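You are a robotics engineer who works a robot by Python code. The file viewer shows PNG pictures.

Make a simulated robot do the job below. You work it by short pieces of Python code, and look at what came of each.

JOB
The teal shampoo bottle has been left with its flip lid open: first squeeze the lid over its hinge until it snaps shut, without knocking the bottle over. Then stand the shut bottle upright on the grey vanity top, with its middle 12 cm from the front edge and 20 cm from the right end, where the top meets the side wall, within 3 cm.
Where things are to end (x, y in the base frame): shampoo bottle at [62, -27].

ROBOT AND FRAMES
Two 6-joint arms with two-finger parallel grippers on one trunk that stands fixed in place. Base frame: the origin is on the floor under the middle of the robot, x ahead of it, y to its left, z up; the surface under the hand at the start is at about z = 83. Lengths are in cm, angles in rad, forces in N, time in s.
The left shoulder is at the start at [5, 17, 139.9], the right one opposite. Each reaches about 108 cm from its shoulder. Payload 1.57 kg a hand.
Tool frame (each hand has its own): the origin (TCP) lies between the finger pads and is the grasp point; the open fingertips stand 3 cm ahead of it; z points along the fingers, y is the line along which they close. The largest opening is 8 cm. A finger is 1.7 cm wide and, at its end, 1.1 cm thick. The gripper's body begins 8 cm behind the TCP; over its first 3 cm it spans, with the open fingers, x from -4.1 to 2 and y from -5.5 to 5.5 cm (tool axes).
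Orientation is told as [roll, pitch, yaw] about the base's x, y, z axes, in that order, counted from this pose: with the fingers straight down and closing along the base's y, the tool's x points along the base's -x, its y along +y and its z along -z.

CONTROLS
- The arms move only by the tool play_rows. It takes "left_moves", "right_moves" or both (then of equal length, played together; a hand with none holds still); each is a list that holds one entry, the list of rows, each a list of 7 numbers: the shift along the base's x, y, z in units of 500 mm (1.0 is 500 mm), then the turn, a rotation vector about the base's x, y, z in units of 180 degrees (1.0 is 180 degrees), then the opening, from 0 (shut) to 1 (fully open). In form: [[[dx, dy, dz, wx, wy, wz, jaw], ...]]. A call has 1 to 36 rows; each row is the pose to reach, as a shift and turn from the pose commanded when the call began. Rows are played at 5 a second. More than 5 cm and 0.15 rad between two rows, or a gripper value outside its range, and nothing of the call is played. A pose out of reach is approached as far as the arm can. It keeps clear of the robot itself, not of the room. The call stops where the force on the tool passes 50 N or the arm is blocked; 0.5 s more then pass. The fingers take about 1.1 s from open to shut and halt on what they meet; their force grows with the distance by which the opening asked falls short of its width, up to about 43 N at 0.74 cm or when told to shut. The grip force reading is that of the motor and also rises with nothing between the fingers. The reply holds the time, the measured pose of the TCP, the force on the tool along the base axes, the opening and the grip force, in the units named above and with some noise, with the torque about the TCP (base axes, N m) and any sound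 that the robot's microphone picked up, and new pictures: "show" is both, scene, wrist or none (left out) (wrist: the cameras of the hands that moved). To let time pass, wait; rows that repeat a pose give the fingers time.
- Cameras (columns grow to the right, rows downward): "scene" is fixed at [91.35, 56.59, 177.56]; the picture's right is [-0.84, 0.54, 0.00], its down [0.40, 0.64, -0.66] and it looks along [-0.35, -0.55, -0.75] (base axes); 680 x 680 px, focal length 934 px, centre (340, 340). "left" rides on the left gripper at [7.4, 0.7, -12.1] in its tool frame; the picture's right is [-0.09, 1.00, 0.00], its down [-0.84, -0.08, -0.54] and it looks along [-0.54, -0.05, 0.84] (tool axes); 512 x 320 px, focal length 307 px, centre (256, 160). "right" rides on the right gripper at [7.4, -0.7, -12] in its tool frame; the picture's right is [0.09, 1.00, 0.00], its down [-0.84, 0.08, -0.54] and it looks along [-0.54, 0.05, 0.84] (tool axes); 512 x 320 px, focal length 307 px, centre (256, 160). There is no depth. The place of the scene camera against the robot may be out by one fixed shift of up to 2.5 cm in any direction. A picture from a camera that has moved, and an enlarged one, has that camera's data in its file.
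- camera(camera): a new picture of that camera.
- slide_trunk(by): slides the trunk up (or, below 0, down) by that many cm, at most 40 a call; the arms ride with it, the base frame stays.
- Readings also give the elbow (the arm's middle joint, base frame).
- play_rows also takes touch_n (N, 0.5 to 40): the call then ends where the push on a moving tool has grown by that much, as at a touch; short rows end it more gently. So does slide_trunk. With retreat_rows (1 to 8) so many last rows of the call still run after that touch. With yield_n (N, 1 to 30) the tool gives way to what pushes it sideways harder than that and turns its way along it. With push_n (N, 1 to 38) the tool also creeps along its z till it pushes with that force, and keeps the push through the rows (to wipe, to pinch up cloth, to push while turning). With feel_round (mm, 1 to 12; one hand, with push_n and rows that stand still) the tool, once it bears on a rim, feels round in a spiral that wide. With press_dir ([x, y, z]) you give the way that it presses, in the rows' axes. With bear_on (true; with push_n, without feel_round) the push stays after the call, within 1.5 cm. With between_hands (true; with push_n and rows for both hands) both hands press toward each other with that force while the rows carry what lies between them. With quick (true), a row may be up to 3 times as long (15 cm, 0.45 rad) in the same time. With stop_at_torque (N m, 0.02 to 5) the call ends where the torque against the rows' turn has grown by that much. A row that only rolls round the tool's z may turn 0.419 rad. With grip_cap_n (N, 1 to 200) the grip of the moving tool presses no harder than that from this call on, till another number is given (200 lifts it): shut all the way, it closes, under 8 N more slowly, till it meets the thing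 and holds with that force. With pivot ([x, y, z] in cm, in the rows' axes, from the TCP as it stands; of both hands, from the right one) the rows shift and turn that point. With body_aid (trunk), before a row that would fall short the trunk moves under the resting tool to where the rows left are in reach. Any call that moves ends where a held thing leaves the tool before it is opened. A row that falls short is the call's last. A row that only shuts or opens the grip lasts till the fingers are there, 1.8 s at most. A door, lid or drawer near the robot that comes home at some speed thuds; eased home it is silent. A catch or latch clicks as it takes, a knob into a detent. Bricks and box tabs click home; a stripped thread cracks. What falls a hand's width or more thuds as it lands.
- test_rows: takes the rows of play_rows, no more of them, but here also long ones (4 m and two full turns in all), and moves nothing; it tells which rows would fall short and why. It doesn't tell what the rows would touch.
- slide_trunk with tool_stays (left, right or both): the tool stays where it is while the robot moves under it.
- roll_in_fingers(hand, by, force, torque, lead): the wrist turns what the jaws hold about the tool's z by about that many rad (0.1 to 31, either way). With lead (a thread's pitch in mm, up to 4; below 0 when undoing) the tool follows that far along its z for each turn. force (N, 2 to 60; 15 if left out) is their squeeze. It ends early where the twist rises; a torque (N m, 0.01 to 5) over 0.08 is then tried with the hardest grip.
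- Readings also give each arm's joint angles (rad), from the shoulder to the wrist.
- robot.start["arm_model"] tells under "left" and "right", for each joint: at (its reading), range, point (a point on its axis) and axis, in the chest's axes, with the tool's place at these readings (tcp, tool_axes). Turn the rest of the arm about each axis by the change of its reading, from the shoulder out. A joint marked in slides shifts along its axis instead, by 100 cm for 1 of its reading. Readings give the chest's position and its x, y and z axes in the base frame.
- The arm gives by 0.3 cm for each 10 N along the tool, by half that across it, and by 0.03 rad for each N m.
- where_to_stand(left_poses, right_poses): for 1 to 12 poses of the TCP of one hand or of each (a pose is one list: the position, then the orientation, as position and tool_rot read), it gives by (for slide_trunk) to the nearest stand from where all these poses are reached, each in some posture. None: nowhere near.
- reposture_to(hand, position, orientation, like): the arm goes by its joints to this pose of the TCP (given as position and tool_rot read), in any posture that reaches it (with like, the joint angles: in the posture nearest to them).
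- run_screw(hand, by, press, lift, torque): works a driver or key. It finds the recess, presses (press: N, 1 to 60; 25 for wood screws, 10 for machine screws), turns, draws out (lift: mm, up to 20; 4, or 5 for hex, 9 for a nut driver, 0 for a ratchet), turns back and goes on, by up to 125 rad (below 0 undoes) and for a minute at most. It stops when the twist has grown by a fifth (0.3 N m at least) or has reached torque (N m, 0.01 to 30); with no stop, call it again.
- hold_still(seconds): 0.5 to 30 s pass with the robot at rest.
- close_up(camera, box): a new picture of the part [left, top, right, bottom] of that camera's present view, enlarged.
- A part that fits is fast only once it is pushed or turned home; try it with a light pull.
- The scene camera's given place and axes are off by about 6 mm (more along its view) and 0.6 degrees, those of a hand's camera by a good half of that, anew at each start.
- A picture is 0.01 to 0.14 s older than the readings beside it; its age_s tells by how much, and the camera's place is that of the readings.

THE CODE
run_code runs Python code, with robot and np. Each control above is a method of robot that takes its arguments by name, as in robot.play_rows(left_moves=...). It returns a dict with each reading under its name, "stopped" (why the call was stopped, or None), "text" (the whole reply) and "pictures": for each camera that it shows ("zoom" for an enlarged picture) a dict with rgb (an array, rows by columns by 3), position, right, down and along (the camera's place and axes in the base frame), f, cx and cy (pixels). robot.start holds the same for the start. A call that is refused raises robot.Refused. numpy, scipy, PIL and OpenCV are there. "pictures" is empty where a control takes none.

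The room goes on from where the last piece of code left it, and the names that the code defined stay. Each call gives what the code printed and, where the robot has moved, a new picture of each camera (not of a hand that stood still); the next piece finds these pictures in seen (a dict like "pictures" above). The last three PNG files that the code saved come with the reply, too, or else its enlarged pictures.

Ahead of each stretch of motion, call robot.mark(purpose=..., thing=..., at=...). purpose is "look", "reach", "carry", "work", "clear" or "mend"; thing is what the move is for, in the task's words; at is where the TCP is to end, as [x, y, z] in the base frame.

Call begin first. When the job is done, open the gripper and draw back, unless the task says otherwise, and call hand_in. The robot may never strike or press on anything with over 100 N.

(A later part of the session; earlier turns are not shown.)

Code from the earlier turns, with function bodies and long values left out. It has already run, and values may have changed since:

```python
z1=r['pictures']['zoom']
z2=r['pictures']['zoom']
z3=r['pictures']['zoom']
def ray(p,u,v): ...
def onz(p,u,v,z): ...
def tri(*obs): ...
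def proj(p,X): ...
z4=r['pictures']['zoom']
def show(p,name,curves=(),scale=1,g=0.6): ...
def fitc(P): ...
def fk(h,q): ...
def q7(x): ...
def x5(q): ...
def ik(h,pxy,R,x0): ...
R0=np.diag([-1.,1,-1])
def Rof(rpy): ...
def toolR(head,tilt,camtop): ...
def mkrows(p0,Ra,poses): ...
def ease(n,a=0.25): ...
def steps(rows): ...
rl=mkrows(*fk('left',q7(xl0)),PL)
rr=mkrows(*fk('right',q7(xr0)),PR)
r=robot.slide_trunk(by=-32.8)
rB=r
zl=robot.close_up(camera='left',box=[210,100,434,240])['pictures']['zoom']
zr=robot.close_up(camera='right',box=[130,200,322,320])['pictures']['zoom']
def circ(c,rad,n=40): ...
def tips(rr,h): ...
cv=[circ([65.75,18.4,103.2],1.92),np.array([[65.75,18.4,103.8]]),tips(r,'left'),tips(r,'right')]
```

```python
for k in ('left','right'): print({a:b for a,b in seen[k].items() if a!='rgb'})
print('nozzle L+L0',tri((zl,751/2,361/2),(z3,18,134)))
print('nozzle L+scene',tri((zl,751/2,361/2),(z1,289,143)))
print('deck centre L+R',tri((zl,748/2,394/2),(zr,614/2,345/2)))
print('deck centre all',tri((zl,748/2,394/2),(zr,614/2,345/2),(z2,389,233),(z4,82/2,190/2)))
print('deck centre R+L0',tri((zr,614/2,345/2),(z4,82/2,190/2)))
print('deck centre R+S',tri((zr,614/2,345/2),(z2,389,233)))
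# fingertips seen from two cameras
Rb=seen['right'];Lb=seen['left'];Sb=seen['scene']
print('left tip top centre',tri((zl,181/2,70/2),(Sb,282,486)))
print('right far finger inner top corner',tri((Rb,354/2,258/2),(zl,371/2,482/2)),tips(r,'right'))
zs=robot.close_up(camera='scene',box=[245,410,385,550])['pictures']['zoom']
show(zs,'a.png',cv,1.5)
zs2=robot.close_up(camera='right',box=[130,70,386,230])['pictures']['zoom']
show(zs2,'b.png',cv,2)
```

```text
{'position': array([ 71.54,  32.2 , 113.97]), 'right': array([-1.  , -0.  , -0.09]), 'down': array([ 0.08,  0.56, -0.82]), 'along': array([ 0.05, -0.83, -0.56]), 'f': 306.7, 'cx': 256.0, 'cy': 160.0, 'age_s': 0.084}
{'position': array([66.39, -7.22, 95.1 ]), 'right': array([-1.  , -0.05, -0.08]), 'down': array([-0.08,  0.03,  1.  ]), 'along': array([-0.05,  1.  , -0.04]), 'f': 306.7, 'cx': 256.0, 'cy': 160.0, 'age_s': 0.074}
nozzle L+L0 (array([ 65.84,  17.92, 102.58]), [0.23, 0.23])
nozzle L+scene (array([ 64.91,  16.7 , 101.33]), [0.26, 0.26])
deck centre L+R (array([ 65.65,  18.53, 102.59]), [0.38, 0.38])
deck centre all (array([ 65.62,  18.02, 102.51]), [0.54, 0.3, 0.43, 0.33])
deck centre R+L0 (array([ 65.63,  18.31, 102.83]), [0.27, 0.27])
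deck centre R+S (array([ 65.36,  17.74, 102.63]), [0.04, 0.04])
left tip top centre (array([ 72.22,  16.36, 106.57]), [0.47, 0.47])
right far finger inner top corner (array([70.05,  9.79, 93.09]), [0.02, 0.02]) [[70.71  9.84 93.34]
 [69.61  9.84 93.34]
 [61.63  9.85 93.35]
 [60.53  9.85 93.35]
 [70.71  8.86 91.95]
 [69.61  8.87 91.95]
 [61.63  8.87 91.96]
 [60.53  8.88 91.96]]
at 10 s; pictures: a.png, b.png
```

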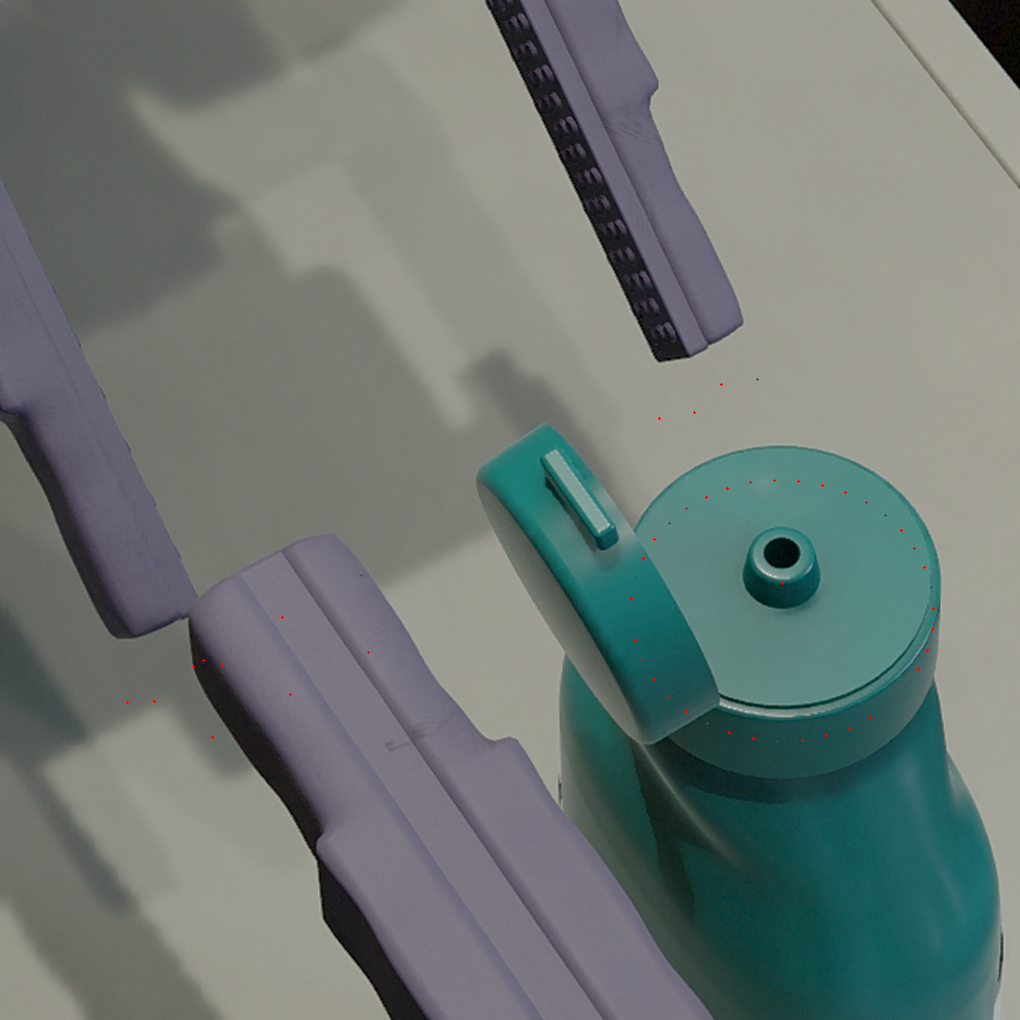

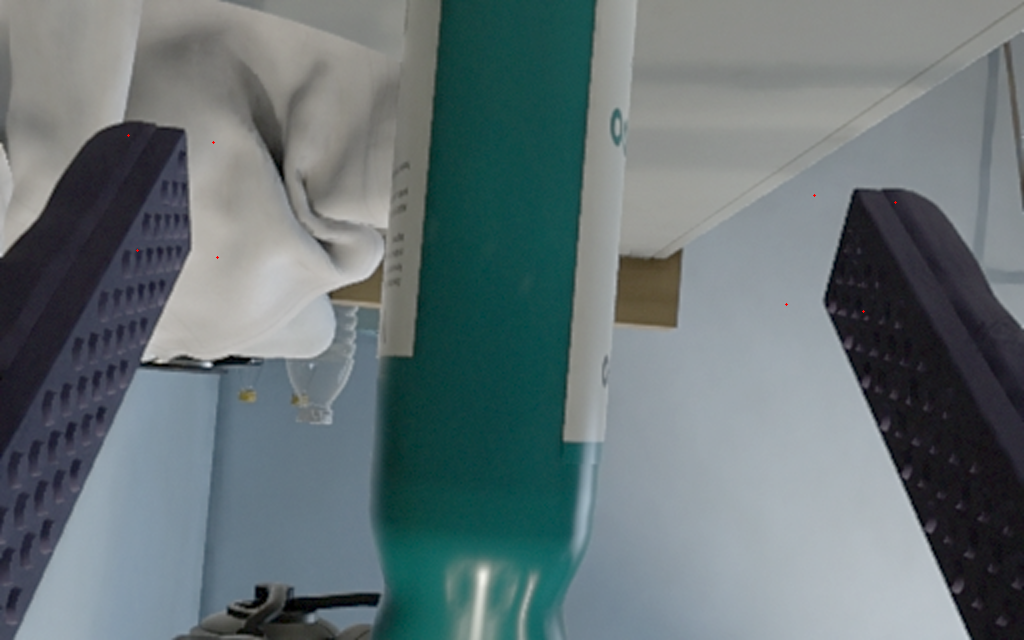

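```python
def corr(p,X,u,v):
    # shift the camera so that point X falls on pixel (u,v)
    o,d=ray(p,u,v); e=(X-o)-d*((X-o)@d); return e
def sh(p,e): q=dict(p); q['position']=np.array(p['position'])+e; return q
tl=tips(rB,'left'); tr=tips(rB,'right')
eL=corr(zl,tl[4:].mean(0),181/2,70/2); eR=corr(zs2,tr.mean(0),514/2,217/2)
eS=corr(zs,tl[4:].mean(0),262/1.5,562/1.5); eS2=corr(zs,tr[:4].mean(0),445/1.5,481/1.5)
print(eL,eR,eS,eS2)
zlc=sh(zl,eL);zrc=sh(zr,eR);zs2c=sh(zs2,eR);zsc=sh(zs,(eS+eS2)/2)
RL=Rof(rB['left_tool_rot']); eLt=RL.T@eL; eRt=Rof(rB['right_tool_rot']).T@eR
z4c=sh(z4,R0@eLt)
print('L+R',tri((zlc,748/2,394/2),(zrc,614/2,345/2)))
print('all',tri((zlc,748/2,394/2),(zrc,614/2,345/2),(zsc,782/1.5,577/1.5),(z4c,41,95)))
def ony(p,u,v,y): o,d=ray(p,u,v); return o+d*(y-o[1])/d[1]
Y=18.3
print('body edges',[ony(zs2c,u/2,v/2,Y) for u,v in[(391,215),(620,235),(372,500),(595,510)]])
print('cap edges',[ony(zrc,u/2,v/2,Y) for u,v in[(476,330),(753,355),(480,240),(757,255)]])
print('lid R',[ony(zrc,u/2,v/2,Y) for u,v in[(478,345),(410,336),(340,600)]])
print('lid L',[ony(zlc,u/2,v/2,Y) for u,v in[(462,160),(562,145),(530,105)]])
print('base',ony(sh(Rb,eR),531/2,2/2,15))
```

```text
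[-0.31 -0.18  0.33] [0.03 0.02 0.13] [ 0.08  0.59 -0.36] [ 0.16  0.69 -0.44]
L+R (array([ 65.52,  18.45, 102.84]), [0.17, 0.17])
all (array([ 65.57,  18.68, 102.9 ]), [0.15, 0.22, 0.08, 0.08])
body edges [array([67.75, 18.3 , 91.43]), array([62.94, 18.3 , 91.44]), array([67.66, 18.3 , 97.35]), array([63.04, 18.3 , 97.22])]
cap edges [array([ 67.53,  18.3 , 102.81]), array([ 63.24,  18.3 , 102.93]), array([ 67.58,  18.3 , 101.44]), array([ 63.29,  18.3 , 101.4 ])]
lid R [array([ 67.48,  18.3 , 103.04]), array([ 68.53,  18.3 , 102.96]), array([ 69.25,  18.3 , 106.99])]
lid L [array([ 69.17,  18.3 , 106.29]), array([ 68.06,  18.3 , 106.38]), array([ 68.44,  18.3 , 106.91])]
base [65.53 15.   82.6 ]
at 10 s; pictures: none, as the robot has not moved
```

```python
robot.mark(purpose='reach',thing='shampoo bottle',at=[65.42,18.2,94.4])
d=np.array([65.42-65.64,18.2-6.9,0])
rows=[[*map(float,d*t/50),0,0,0,1] for t in ease(9,0.35)]
rows+= [[*map(float,d/50),0,0,0,j] for j in (0.8,0.0,0.0)]
r=robot.play_rows(right_moves=[rows],grip_cap_n=15); print(r['text']); rC=r
zc=robot.close_up(camera='scene',box=[260,420,430,590])['pictures']['zoom'];show(zc,'a.png',[],1.5)
zl2=robot.close_up(camera='left',box=[210,100,434,240])['pictures']['zoom'];show(zl2,'b.png',[],2)
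```

```text
time: 15.4
left_position: [72.24, 20.42, 106.44]
left_tool_rot: [-0.066, 1.546, 1.507]
left_contact_force: [0.3, 0.1, -0.7]
left_mean force: [0.12, 0.09, 0.04]
left_ft_torque: [-0.01, 0.0, 0.01]
left_grip_width: 0.0
left_gripper_force: 33.6
left_joint angles: [0.361, 0.0, 0.152, 0.166, 1.545, -1.929, 1.559]
left_elbow: [62.88, 38.46, 107.12]
right_position: [65.46, 18.24, 94.49]
right_tool_rot: [-0.001, -0.962, 1.567]
right_contact_force: [2.3, 0.2, 3.0]
right_mean force: [-0.09, 0.02, 0.59]
right_ft_torque: [-0.04, -0.05, 0.02]
right_grip_width: 4.35
right_gripper_force: 12.4
right_joint angles: [-0.276, 0.0, 0.099, 0.127, 0.944, -1.342, -1.408]
right_elbow: [55.63, -2.72, 107.11]
right joints allow a turn about the tool's z of: [4.363, -1.571]
trunk travel left (down, up): [-57.6, 39.4]
chest position: [0.11, 0.08, 107.09]
chest axes: [[1.0, 0.0, -0.0007], [0.0, 1.0, -0.0005], [0.0007, 0.0005, 1.0]]
at 15 s; pictures: scene, right, a.png, b.png
```

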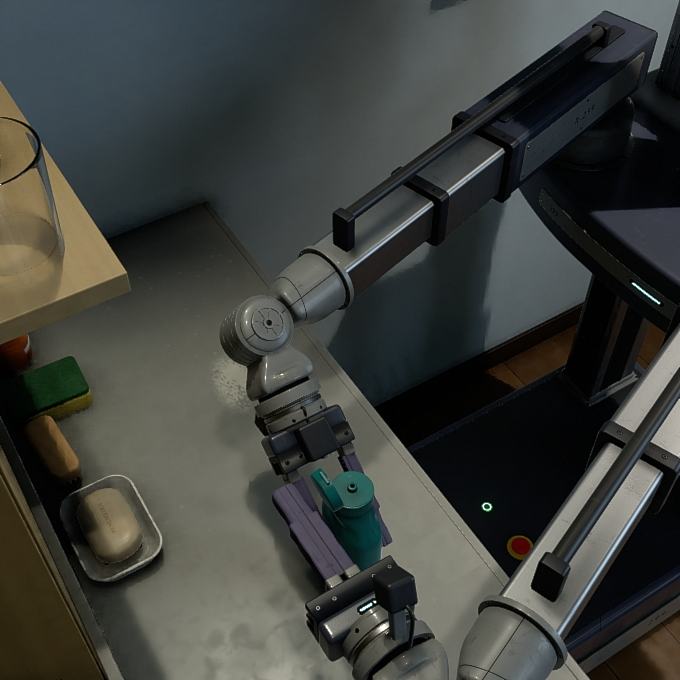

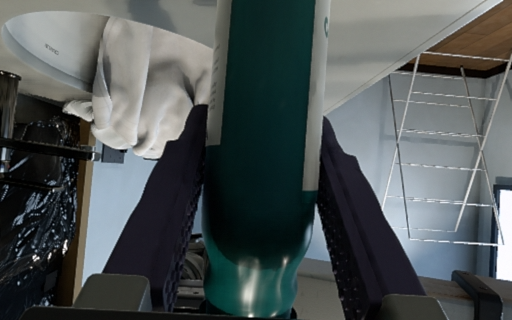

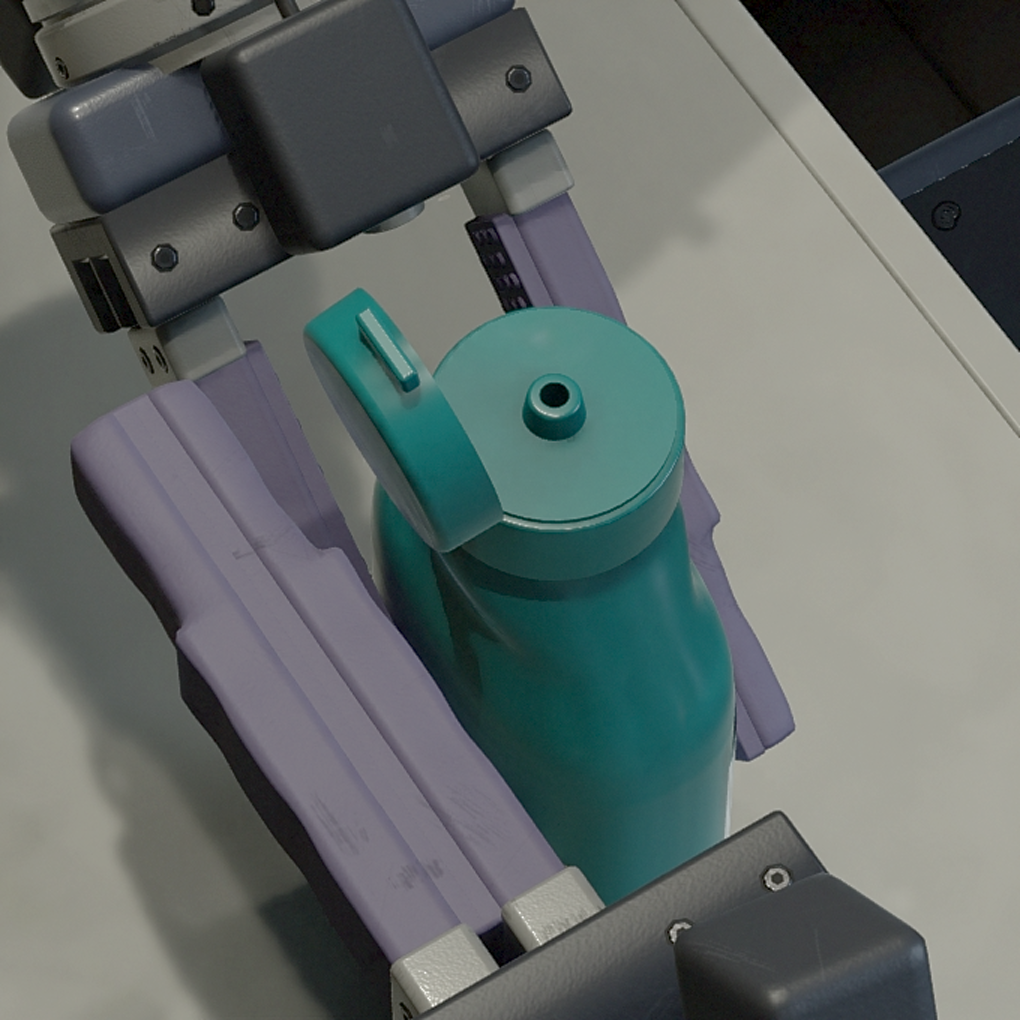

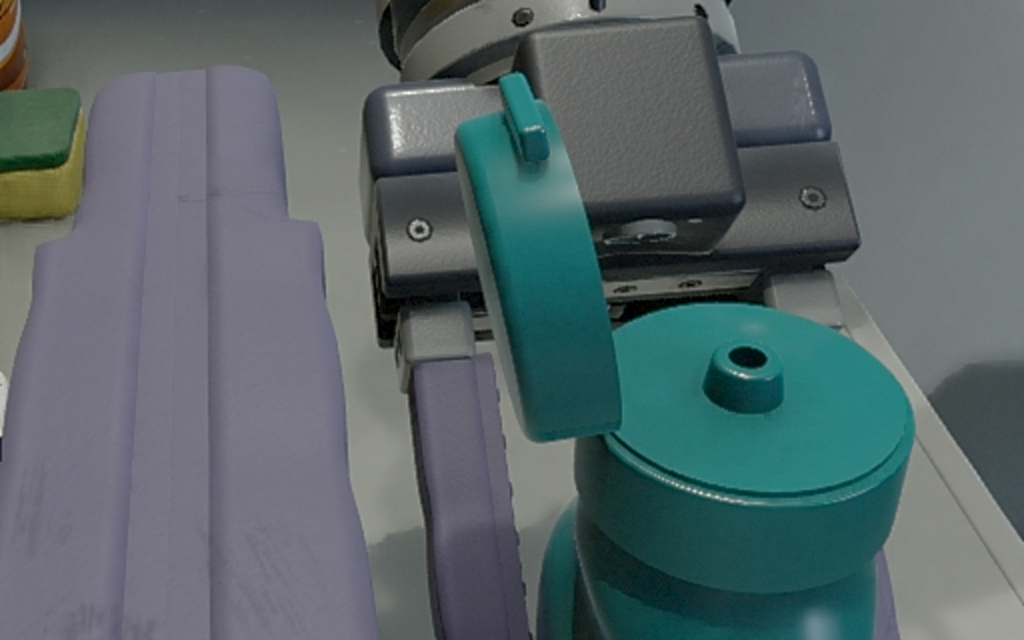

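```python
HW=107.03
def lpose(x,y,zb,head=-90):
    t=np.arcsin((HW-0.85-zb)/25); R=toolR(head,np.degrees(t),True)
    return np.array([x,y,HW-22*np.sin(t)]),R
from scipy.interpolate import PchipInterpolator
Lcmd=(np.array([72.27,20.42,HW-22*np.sin(np.radians(1.5))]),toolR(-90,1.5,True))
xs=np.array([65.6,66.3,67.3,68.6,72.27]);hs=np.array([1.9,2.25,2.6,2.72,2.73])+102.8
f=PchipInterpolator(xs,hs)
PL=[]
for t in ease(15,0.3):
    x=72.27+(65.6-72.27)*t
    PL.append((*lpose(x,20.42+0.2*t,float(f(x))),0))
rl=mkrows(*Lcmd,PL); print(steps(rl)); tt=robot.test_rows(left_moves=rl)['text'];print(tt)
if 'every row' in tt:
    robot.mark(purpose='work',thing='flip lid',at=[float(v) for v in PL[-1][0]])
    r=robot.play_rows(left_moves=rl,touch_n=8); print(r['stopped']);print(r['text']); print(PL[-1][0])
    Lcmd=PL[-1][:2]
    zc=robot.close_up(camera='scene',box=[260,420,430,590])['pictures']['zoom'];show(zc,'a.png',[],1.5)
    zl2=robot.close_up(camera='left',box=[144,90,368,230])['pictures']['zoom'];show(zl2,'b.png',[],2)
```

```text
(np.float64(0.6393867748799528), 0.008319649747839199)
every row is in reach
None
time: 19.1
left_position: [65.64, 20.64, 105.85]
left_tool_rot: [0.009, 1.515, 1.577]
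left_contact_force: [-0.1, -0.2, -0.5]
left_ft_torque: [-0.03, 0.01, -0.02]
left_grip_width: 0.0
left_gripper_force: 33.0
left_joint angles: [0.398, 0.0, 0.122, 0.136, 1.51, -1.972, 1.546]
left_elbow: [56.85, 38.74, 107.32]
right_position: [65.44, 18.25, 94.49]
right_tool_rot: [-0.002, -0.962, 1.567]
right_contact_force: [1.6, -0.6, 2.6]
right_ft_torque: [-0.01, -0.11, 0.01]
right_grip_width: 4.34
right_gripper_force: 12.6
right_joint angles: [-0.276, 0.0, 0.099, 0.127, 0.944, -1.342, -1.408]
right_elbow: [55.74, -2.71, 106.98]
left joints allow a turn about the tool's z of: [4.538, -1.396]
trunk travel left (down, up): [-57.6, 39.4]
chest position: [0.09, 0.08, 107.09]
chest axes: [[1.0, 0.0, -0.0005], [0.0, 1.0, -0.0005], [0.0005, 0.0005, 1.0]]
[ 65.6   20.62 105.73]
at 19 s; pictures: scene, left, a.png, b.png
```

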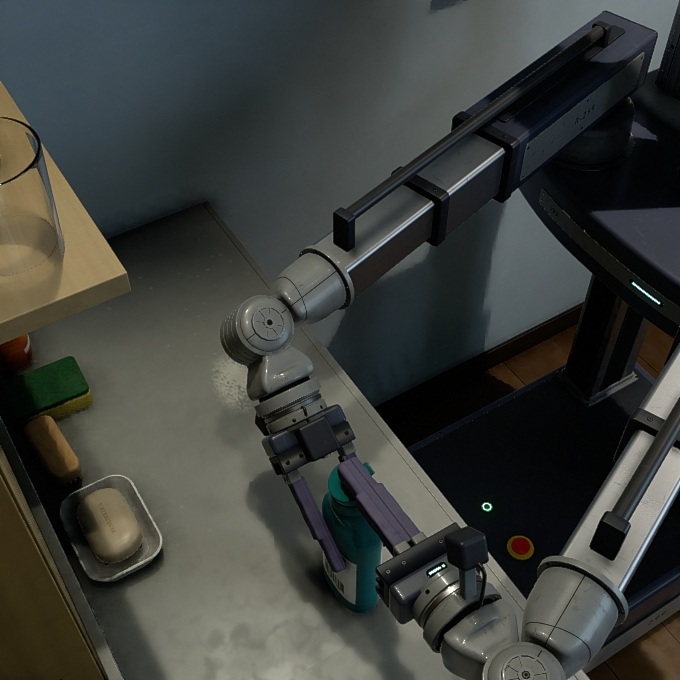

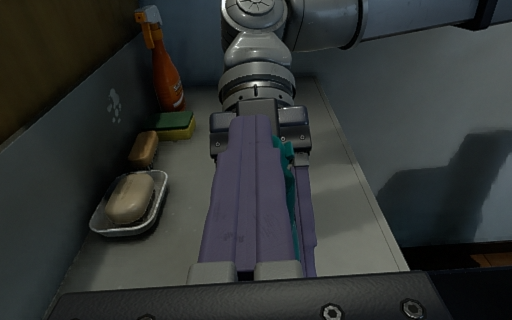

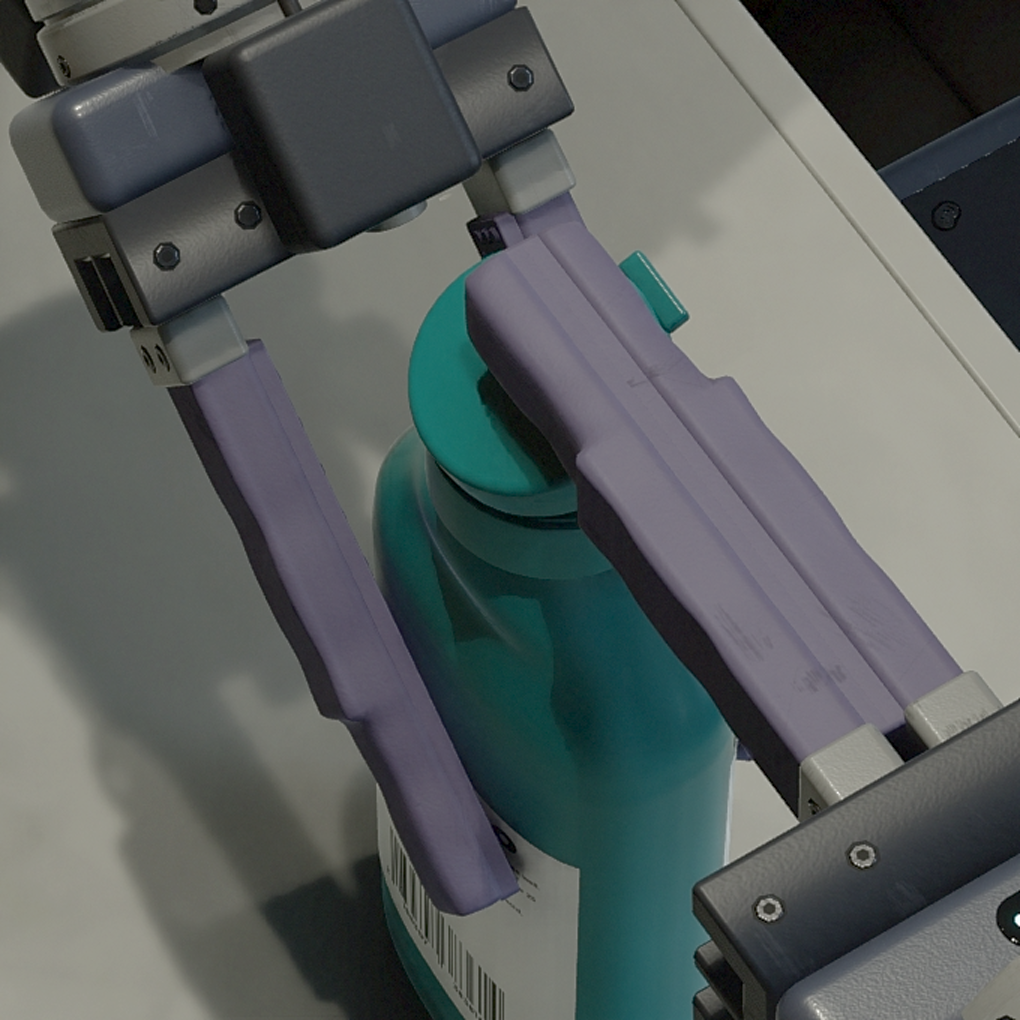

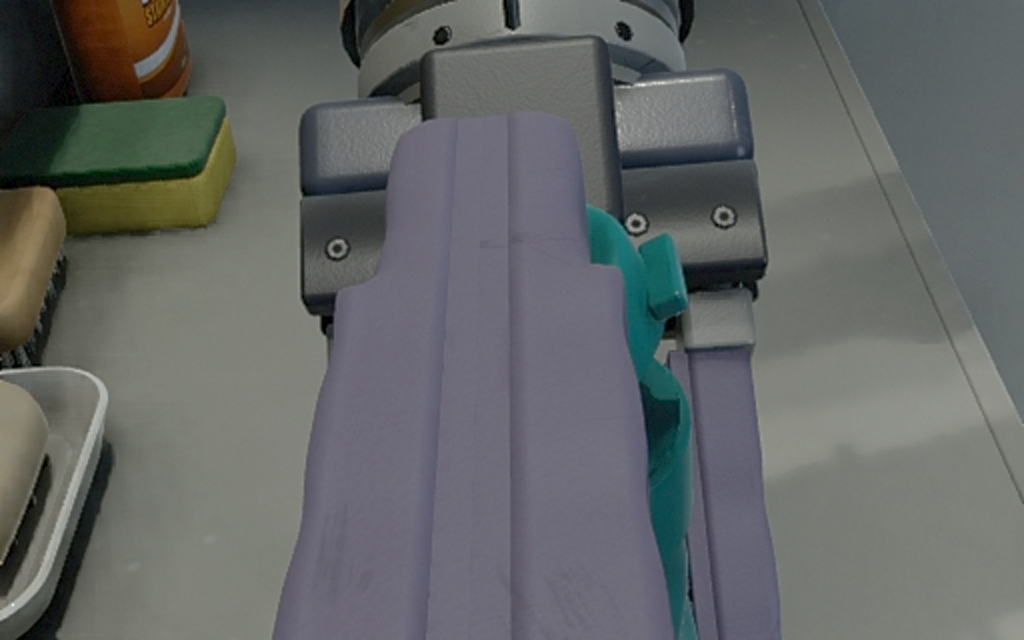

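```python
zbs=np.r_[104.55,104.35,104.2,np.arange(104.1,102.95,-0.1)]
PL=[(*lpose(65.6-0.2*min(1,(i+1)/3),20.62,zb),0) for i,zb in enumerate(zbs)]
rl=mkrows(*Lcmd,PL); tt=robot.test_rows(left_moves=rl)['text'];print(tt)
if 'every row' in tt:
    robot.mark(purpose='work',thing='flip lid',at=[65.4,20.65,104.8])
    r=robot.play_rows(left_moves=rl,touch_n=18); print(r['stopped']);print(r['text'])
    zc=robot.close_up(camera='scene',box=[260,420,430,590])['pictures']['zoom'];show(zc,'a.png',[],1.5)
    zl2=robot.close_up(camera='left',box=[144,90,368,230])['pictures']['zoom'];show(zl2,'b.png',[],2)
```

```text
every row is in reach
None
time: 22.6
left_position: [65.42, 20.55, 104.64]
left_tool_rot: [-0.056, 1.463, 1.507]
left_contact_force: [-0.1, -0.3, 17.9]
left_ft_torque: [-0.49, 0.02, -0.01]
left_grip_width: 0.0
left_gripper_force: 32.9
left_joint angles: [0.398, 0.0, 0.122, 0.136, 1.452, -1.97, 1.518]
left_elbow: [56.34, 38.76, 107.09]
right_position: [65.43, 18.26, 94.5]
right_tool_rot: [-0.002, -0.96, 1.57]
right_contact_force: [2.4, -1.0, -3.7]
right_ft_torque: [0.04, -0.08, 0.02]
right_grip_width: 4.35
right_gripper_force: 12.4
right_joint angles: [-0.276, 0.0, 0.101, 0.127, 0.942, -1.342, -1.408]
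right_elbow: [55.74, -2.71, 106.98]
left joints allow a turn about the tool's z of: [4.538, -1.396]
trunk travel left (down, up): [-57.6, 39.4]
chest position: [0.07, 0.06, 107.1]
chest axes: [[1.0, 0.0, -0.0003], [0.0, 1.0, -0.0003], [0.0003, 0.0003, 1.0]]
heard: click
at 23 s; pictures: scene, left, a.png, b.png
```

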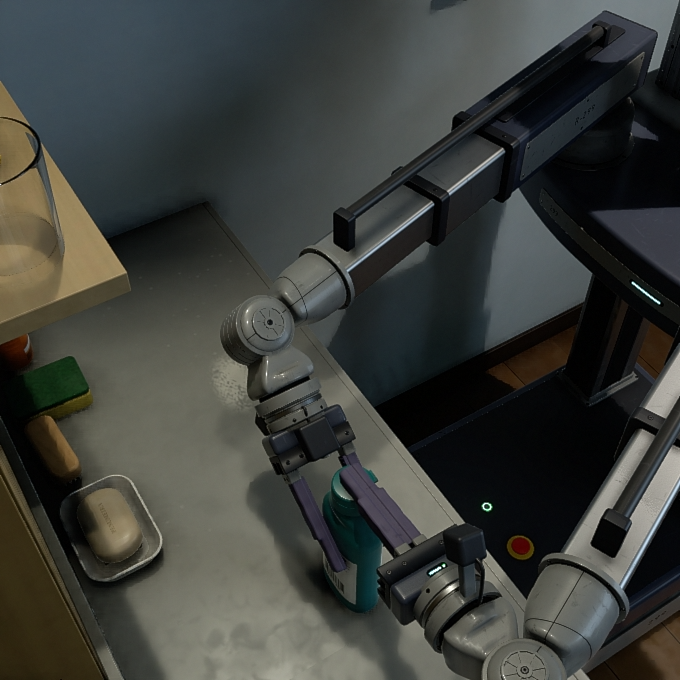

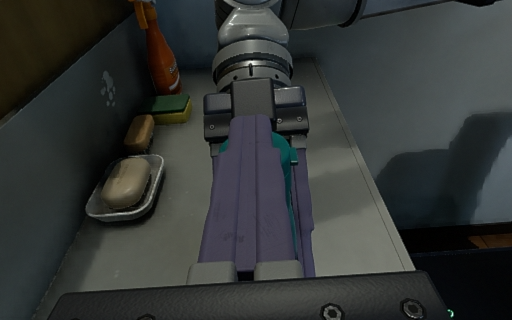

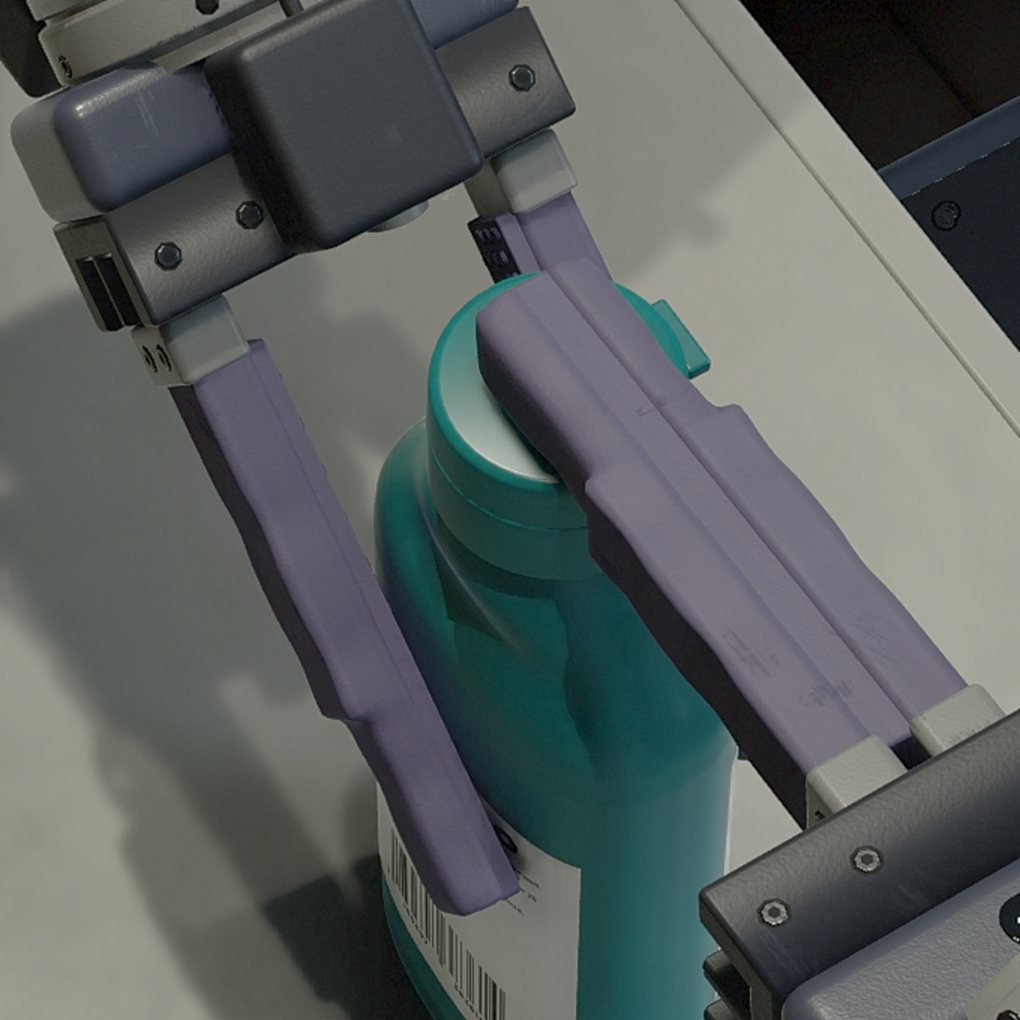

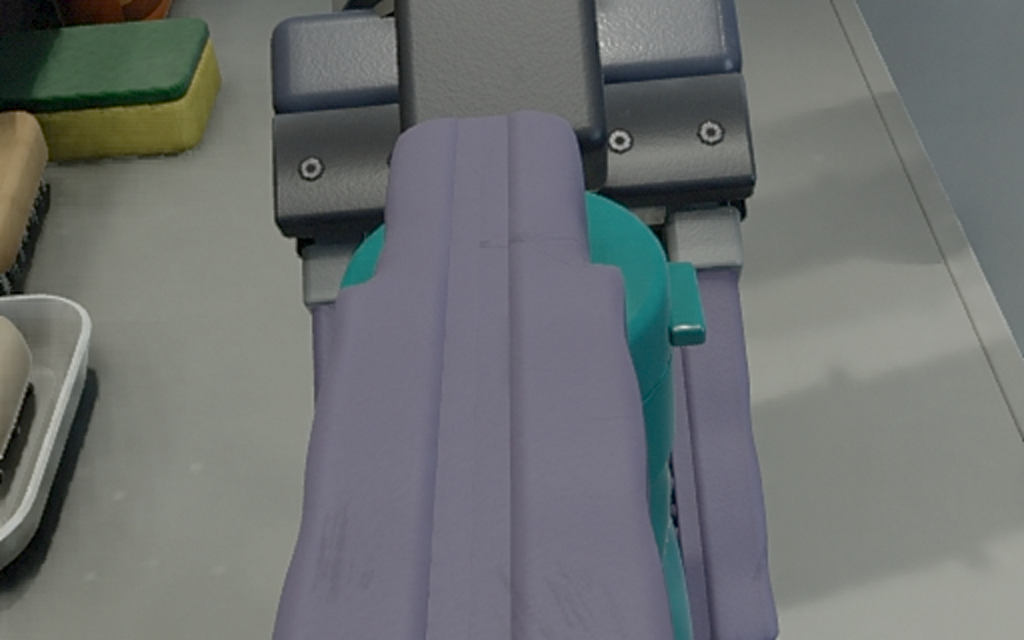

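```python
Lcmd=PL[-1][:2]
w0=Lcmd[0]-22*Lcmd[1][:,2]; t0=np.degrees(np.arcsin(-Lcmd[1][2,2])); w1=np.array([62,47,HW])
n=10;PL=[]
ut=np.r_[ease(6,0.3),np.ones(4)]; uw=np.r_[0,0,ease(8,0.4)]
for a,b in zip(ut,uw):
    R=toolR(-90+15*b,t0+(-7-t0)*a,True); w=w0+(w1-w0)*b; PL.append((w+22*R[:,2],R,0))
print(np.array([p[0] for p in PL]))
rl=mkrows(*Lcmd,PL); print(steps(rl)); tt=robot.test_rows(left_moves=rl)['text'];print(tt)
if 'every row' in tt:
    robot.mark(purpose='clear',thing='flip lid',at=[float(v) for v in PL[-1][0]])
    r=robot.play_rows(left_moves=rl); print(r['stopped']);print(r['text']); Lcmd=PL[-1][:2]; rD=r
    zc=robot.close_up(camera='scene',box=[295,440,408,553])['pictures']['zoom'];show(zc,'a.png',[],1.2)
    u,v=proj(r['pictures']['left'],[65.5,18.4,103])[0] if r['pictures'] else proj(robot.camera(camera='left')['pictures']['left'],[65.5,18.4,103])[0]
    print(u,v)
    zl2=robot.close_up(camera='left',box=[int(u-80),int(v-50),int(u+80),int(v+50)])['pictures']['zoom'];show(zl2,'b.png',[],2)
```

```text
[[ 65.4   20.58 104.59]
 [ 65.4   20.48 105.67]
 [ 65.48  20.59 106.97]
 [ 65.71  21.09 108.28]
 [ 66.08  21.97 109.35]
 [ 66.55  23.08 109.71]
 [ 67.02  24.21 109.71]
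 [ 67.37  25.14 109.71]
 [ 67.58  25.71 109.71]
 [ 67.65  25.91 109.71]]
(np.float64(1.4366554362866022), 0.06483260650152087)
every row is in reach
None
time: 25.1
left_position: [67.72, 25.86, 109.75]
left_tool_rot: [3.139, 1.448, -1.31]
left_contact_force: [-0.3, 0.2, 1.2]
left_ft_torque: [0.02, -0.03, 0.01]
left_grip_width: 0.0
left_gripper_force: 33.5
left_joint angles: [0.483, 0.0, 0.115, 0.129, 1.695, -1.789, 1.597]
left_elbow: [52.95, 42.18, 107.19]
right_position: [65.42, 18.27, 94.49]
right_tool_rot: [0.002, -0.962, 1.564]
right_contact_force: [0.8, 0.0, 0.6]
right_ft_torque: [0.05, -0.07, -0.02]
right_grip_width: 4.35
right_gripper_force: 12.6
right_joint angles: [-0.276, 0.0, 0.099, 0.127, 0.944, -1.342, -1.408]
right_elbow: [55.74, -2.71, 106.98]
left joints allow a turn about the tool's z of: [4.538, -1.396]
trunk travel left (down, up): [-57.6, 39.4]
chest position: [0.1, 0.08, 107.09]
chest axes: [[1.0, 0.0, -0.0006], [0.0, 1.0, -0.0006], [0.0006, 0.0006, 1.0]]
319.6941439847329 193.29438194279766
at 25 s; pictures: scene, left, a.png, b.png
```

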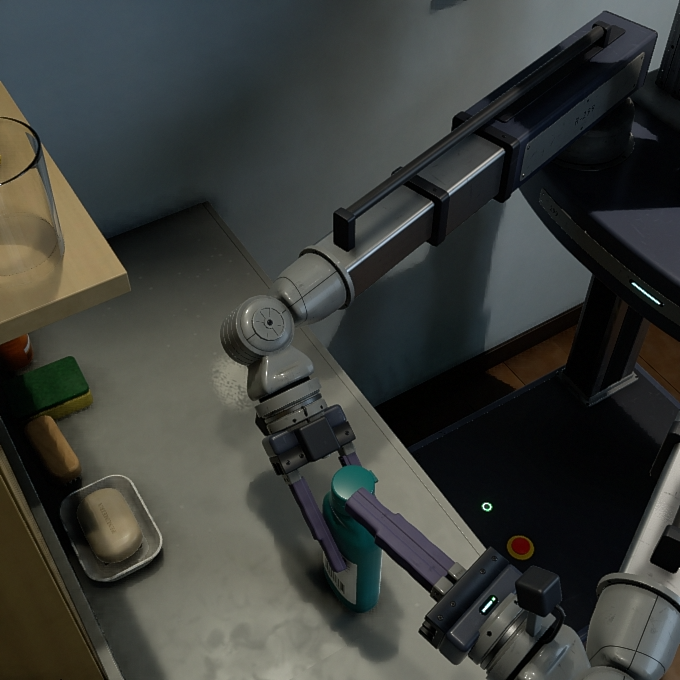

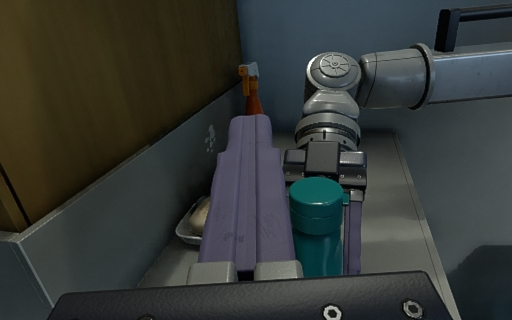

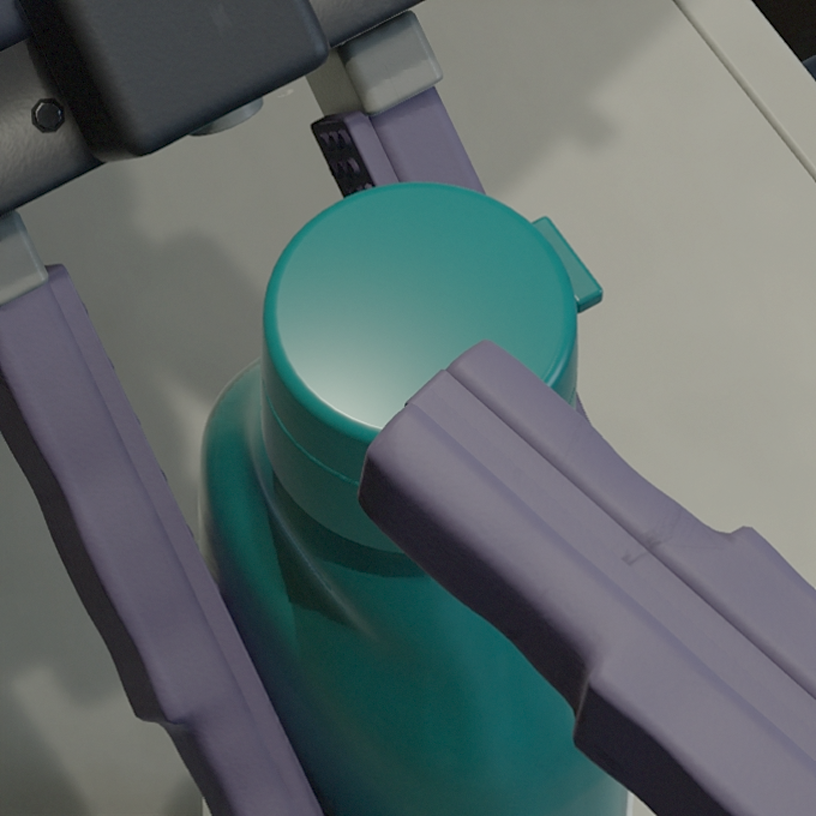

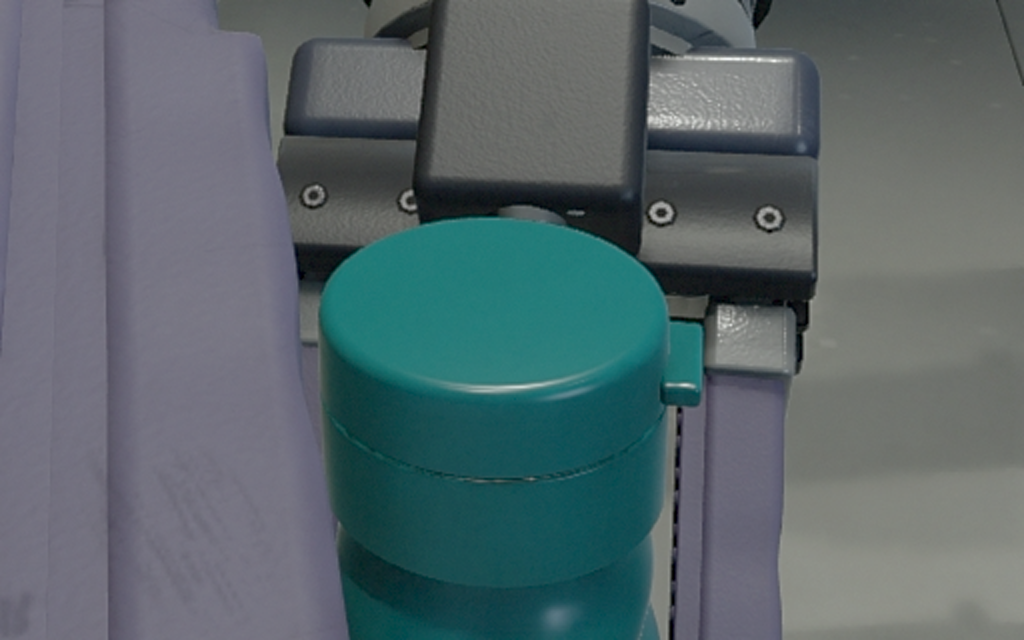

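```python
p0=np.array([65.43,18.25,0]);p1=np.array([61.87,-27.03,0])
rows=[[*map(float,(p1-p0)*t/50),0,0,float(-70/180*t),0.0] for t in ease(22,0.3)]
tt=robot.test_rows(right_moves=[rows])['text'];print(tt,steps([rows]))
if 'every row' in tt:
    robot.mark(purpose='carry',thing='shampoo bottle',at=[61.9,-27.0,94.5])
    r=robot.slide_trunk(by=3); print({k:r[k] for k in r if k.startswith('right_')},r['stopped'])
    if r['stopped'] is None and r['right_grip_width']>4:
        r=robot.play_rows(right_moves=[rows]); print(r['stopped']); print(r['text'])
        zc=robot.close_up(camera='scene',box=[90,110,330,350])['pictures']['zoom'];show(zc,'a.png',[circ([62,-27,83],3)],1.5)
```

```text
every row is in reach (np.float64(2.9493332074718723), 0.07933314781792435)
{'right_position': [65.54, 18.18, 97.49], 'right_tool_rot': [0.006, -0.96, 1.562], 'right_contact_force': [0.8, -1.2, -3.5], 'right_ft_torque': [0.02, 0.0, 0.0], 'right_grip_width': 4.34, 'right_gripper_force': 12.4, 'right_joint angles': [-0.276, 0.0, 0.101, 0.127, 0.944, -1.344, -1.407], 'right_elbow': [55.87, -2.55, 110.34]} None
None
time: 31.6
left_position: [67.63, 25.85, 112.81]
left_tool_rot: [3.142, 1.45, -1.309]
left_contact_force: [0.4, 0.2, -0.2]
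left_ft_torque: [0.02, -0.03, -0.01]
left_grip_width: 0.0
left_gripper_force: 33.2
left_joint angles: [0.483, 0.0, 0.115, 0.129, 1.695, -1.789, 1.597]
left_elbow: [53.15, 42.44, 110.39]
right_position: [61.81, -27.1, 97.38]
right_tool_rot: [0.003, -0.958, 0.345]
right_contact_force: [-0.5, 0.0, -2.8]
right_ft_torque: [0.01, 0.01, 0.02]
right_grip_width: 4.34
right_gripper_force: 12.3
right_joint angles: [0.386, 0.0, 0.003, 0.026, 0.764, -0.92, -1.004]
right_elbow: [35.6, -29.45, 110.33]
right joints allow a turn about the tool's z of: [4.014, -1.92]
trunk travel left (down, up): [-60.6, 36.4]
chest position: [0.11, 0.06, 110.13]
chest axes: [[1.0, 0.0, -0.0005], [0.0, 1.0, -0.0001], [0.0005, 0.0001, 1.0]]
at 32 s; pictures: scene, right, left, a.png
```

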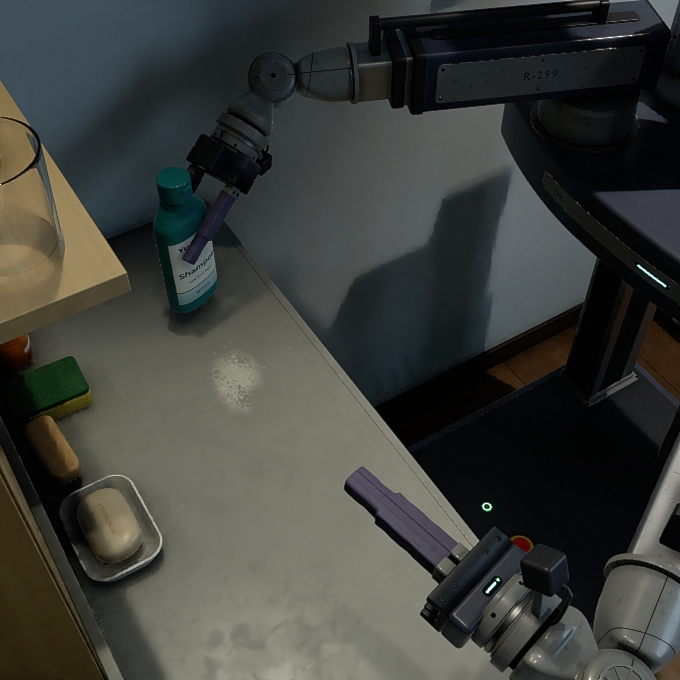

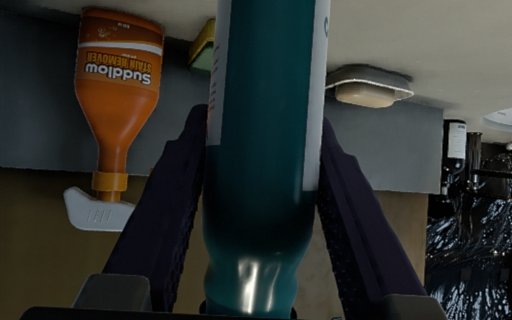

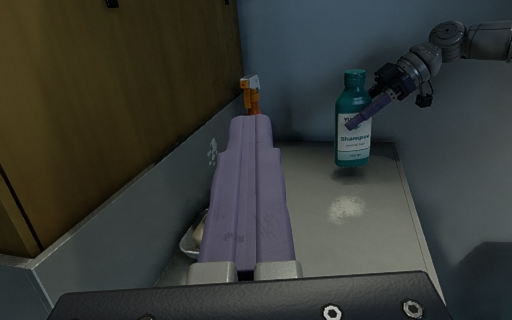

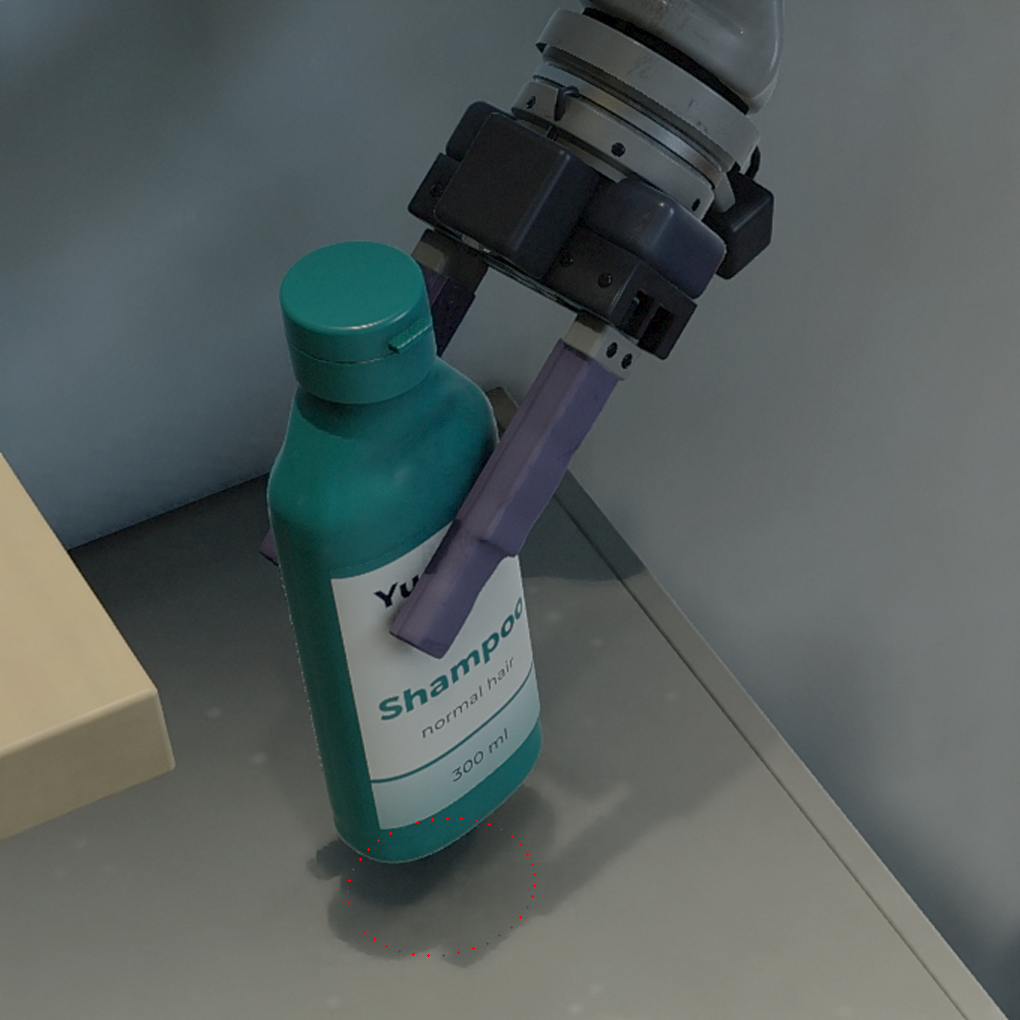

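```python
robot.mark(purpose='carry',thing='shampoo bottle',at=[61.9,-27.0,94.4])
r=robot.slide_trunk(by=-3.1,touch_n=3.5); print(r['stopped']); print(r['text'])
zc=robot.close_up(camera='scene',box=[90,110,330,350])['pictures']['zoom'];show(zc,'a.png',[circ([62,-27,83],3)],1.5)
zl2=robot.close_up(camera='left',box=[250,55,458,185])['pictures']['zoom'];show(zl2,'b.png',[],2)
```

```text
the force on the tool changed by as much as was asked; the commanded pose is now the measured one
time: 34.3
left_position: [67.72, 25.84, 109.68]
left_tool_rot: [3.142, 1.446, -1.308]
left_contact_force: [-0.5, 0.1, 0.0]
left_ft_torque: [0.0, -0.01, 0.0]
left_grip_width: 0.0
left_gripper_force: 33.4
left_joint angles: [0.483, 0.0, 0.115, 0.129, 1.696, -1.789, 1.599]
left_elbow: [53.24, 42.23, 107.06]
right_position: [61.76, -27.05, 94.4]
right_tool_rot: [0.003, -0.965, 0.348]
right_contact_force: [0.1, -0.9, -2.6]
right_ft_torque: [0.01, 0.02, -0.05]
right_grip_width: 4.34
right_gripper_force: 12.6
right_joint angles: [0.387, 0.0, 0.003, 0.026, 0.771, -0.918, -1.011]
right_elbow: [35.44, -29.52, 107.07]
trunk travel left (down, up): [-57.6, 39.4]
chest position: [0.1, -0.03, 107.06]
chest axes: [[1.0, 0.0, -0.0004], [0.0, 1.0, -0.0001], [0.0004, 0.0001, 1.0]]
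stopped: the force on the tool changed by as much as was asked; the commanded pose is now the measured one
at 34 s; pictures: scene, right, left, a.png, b.png
```

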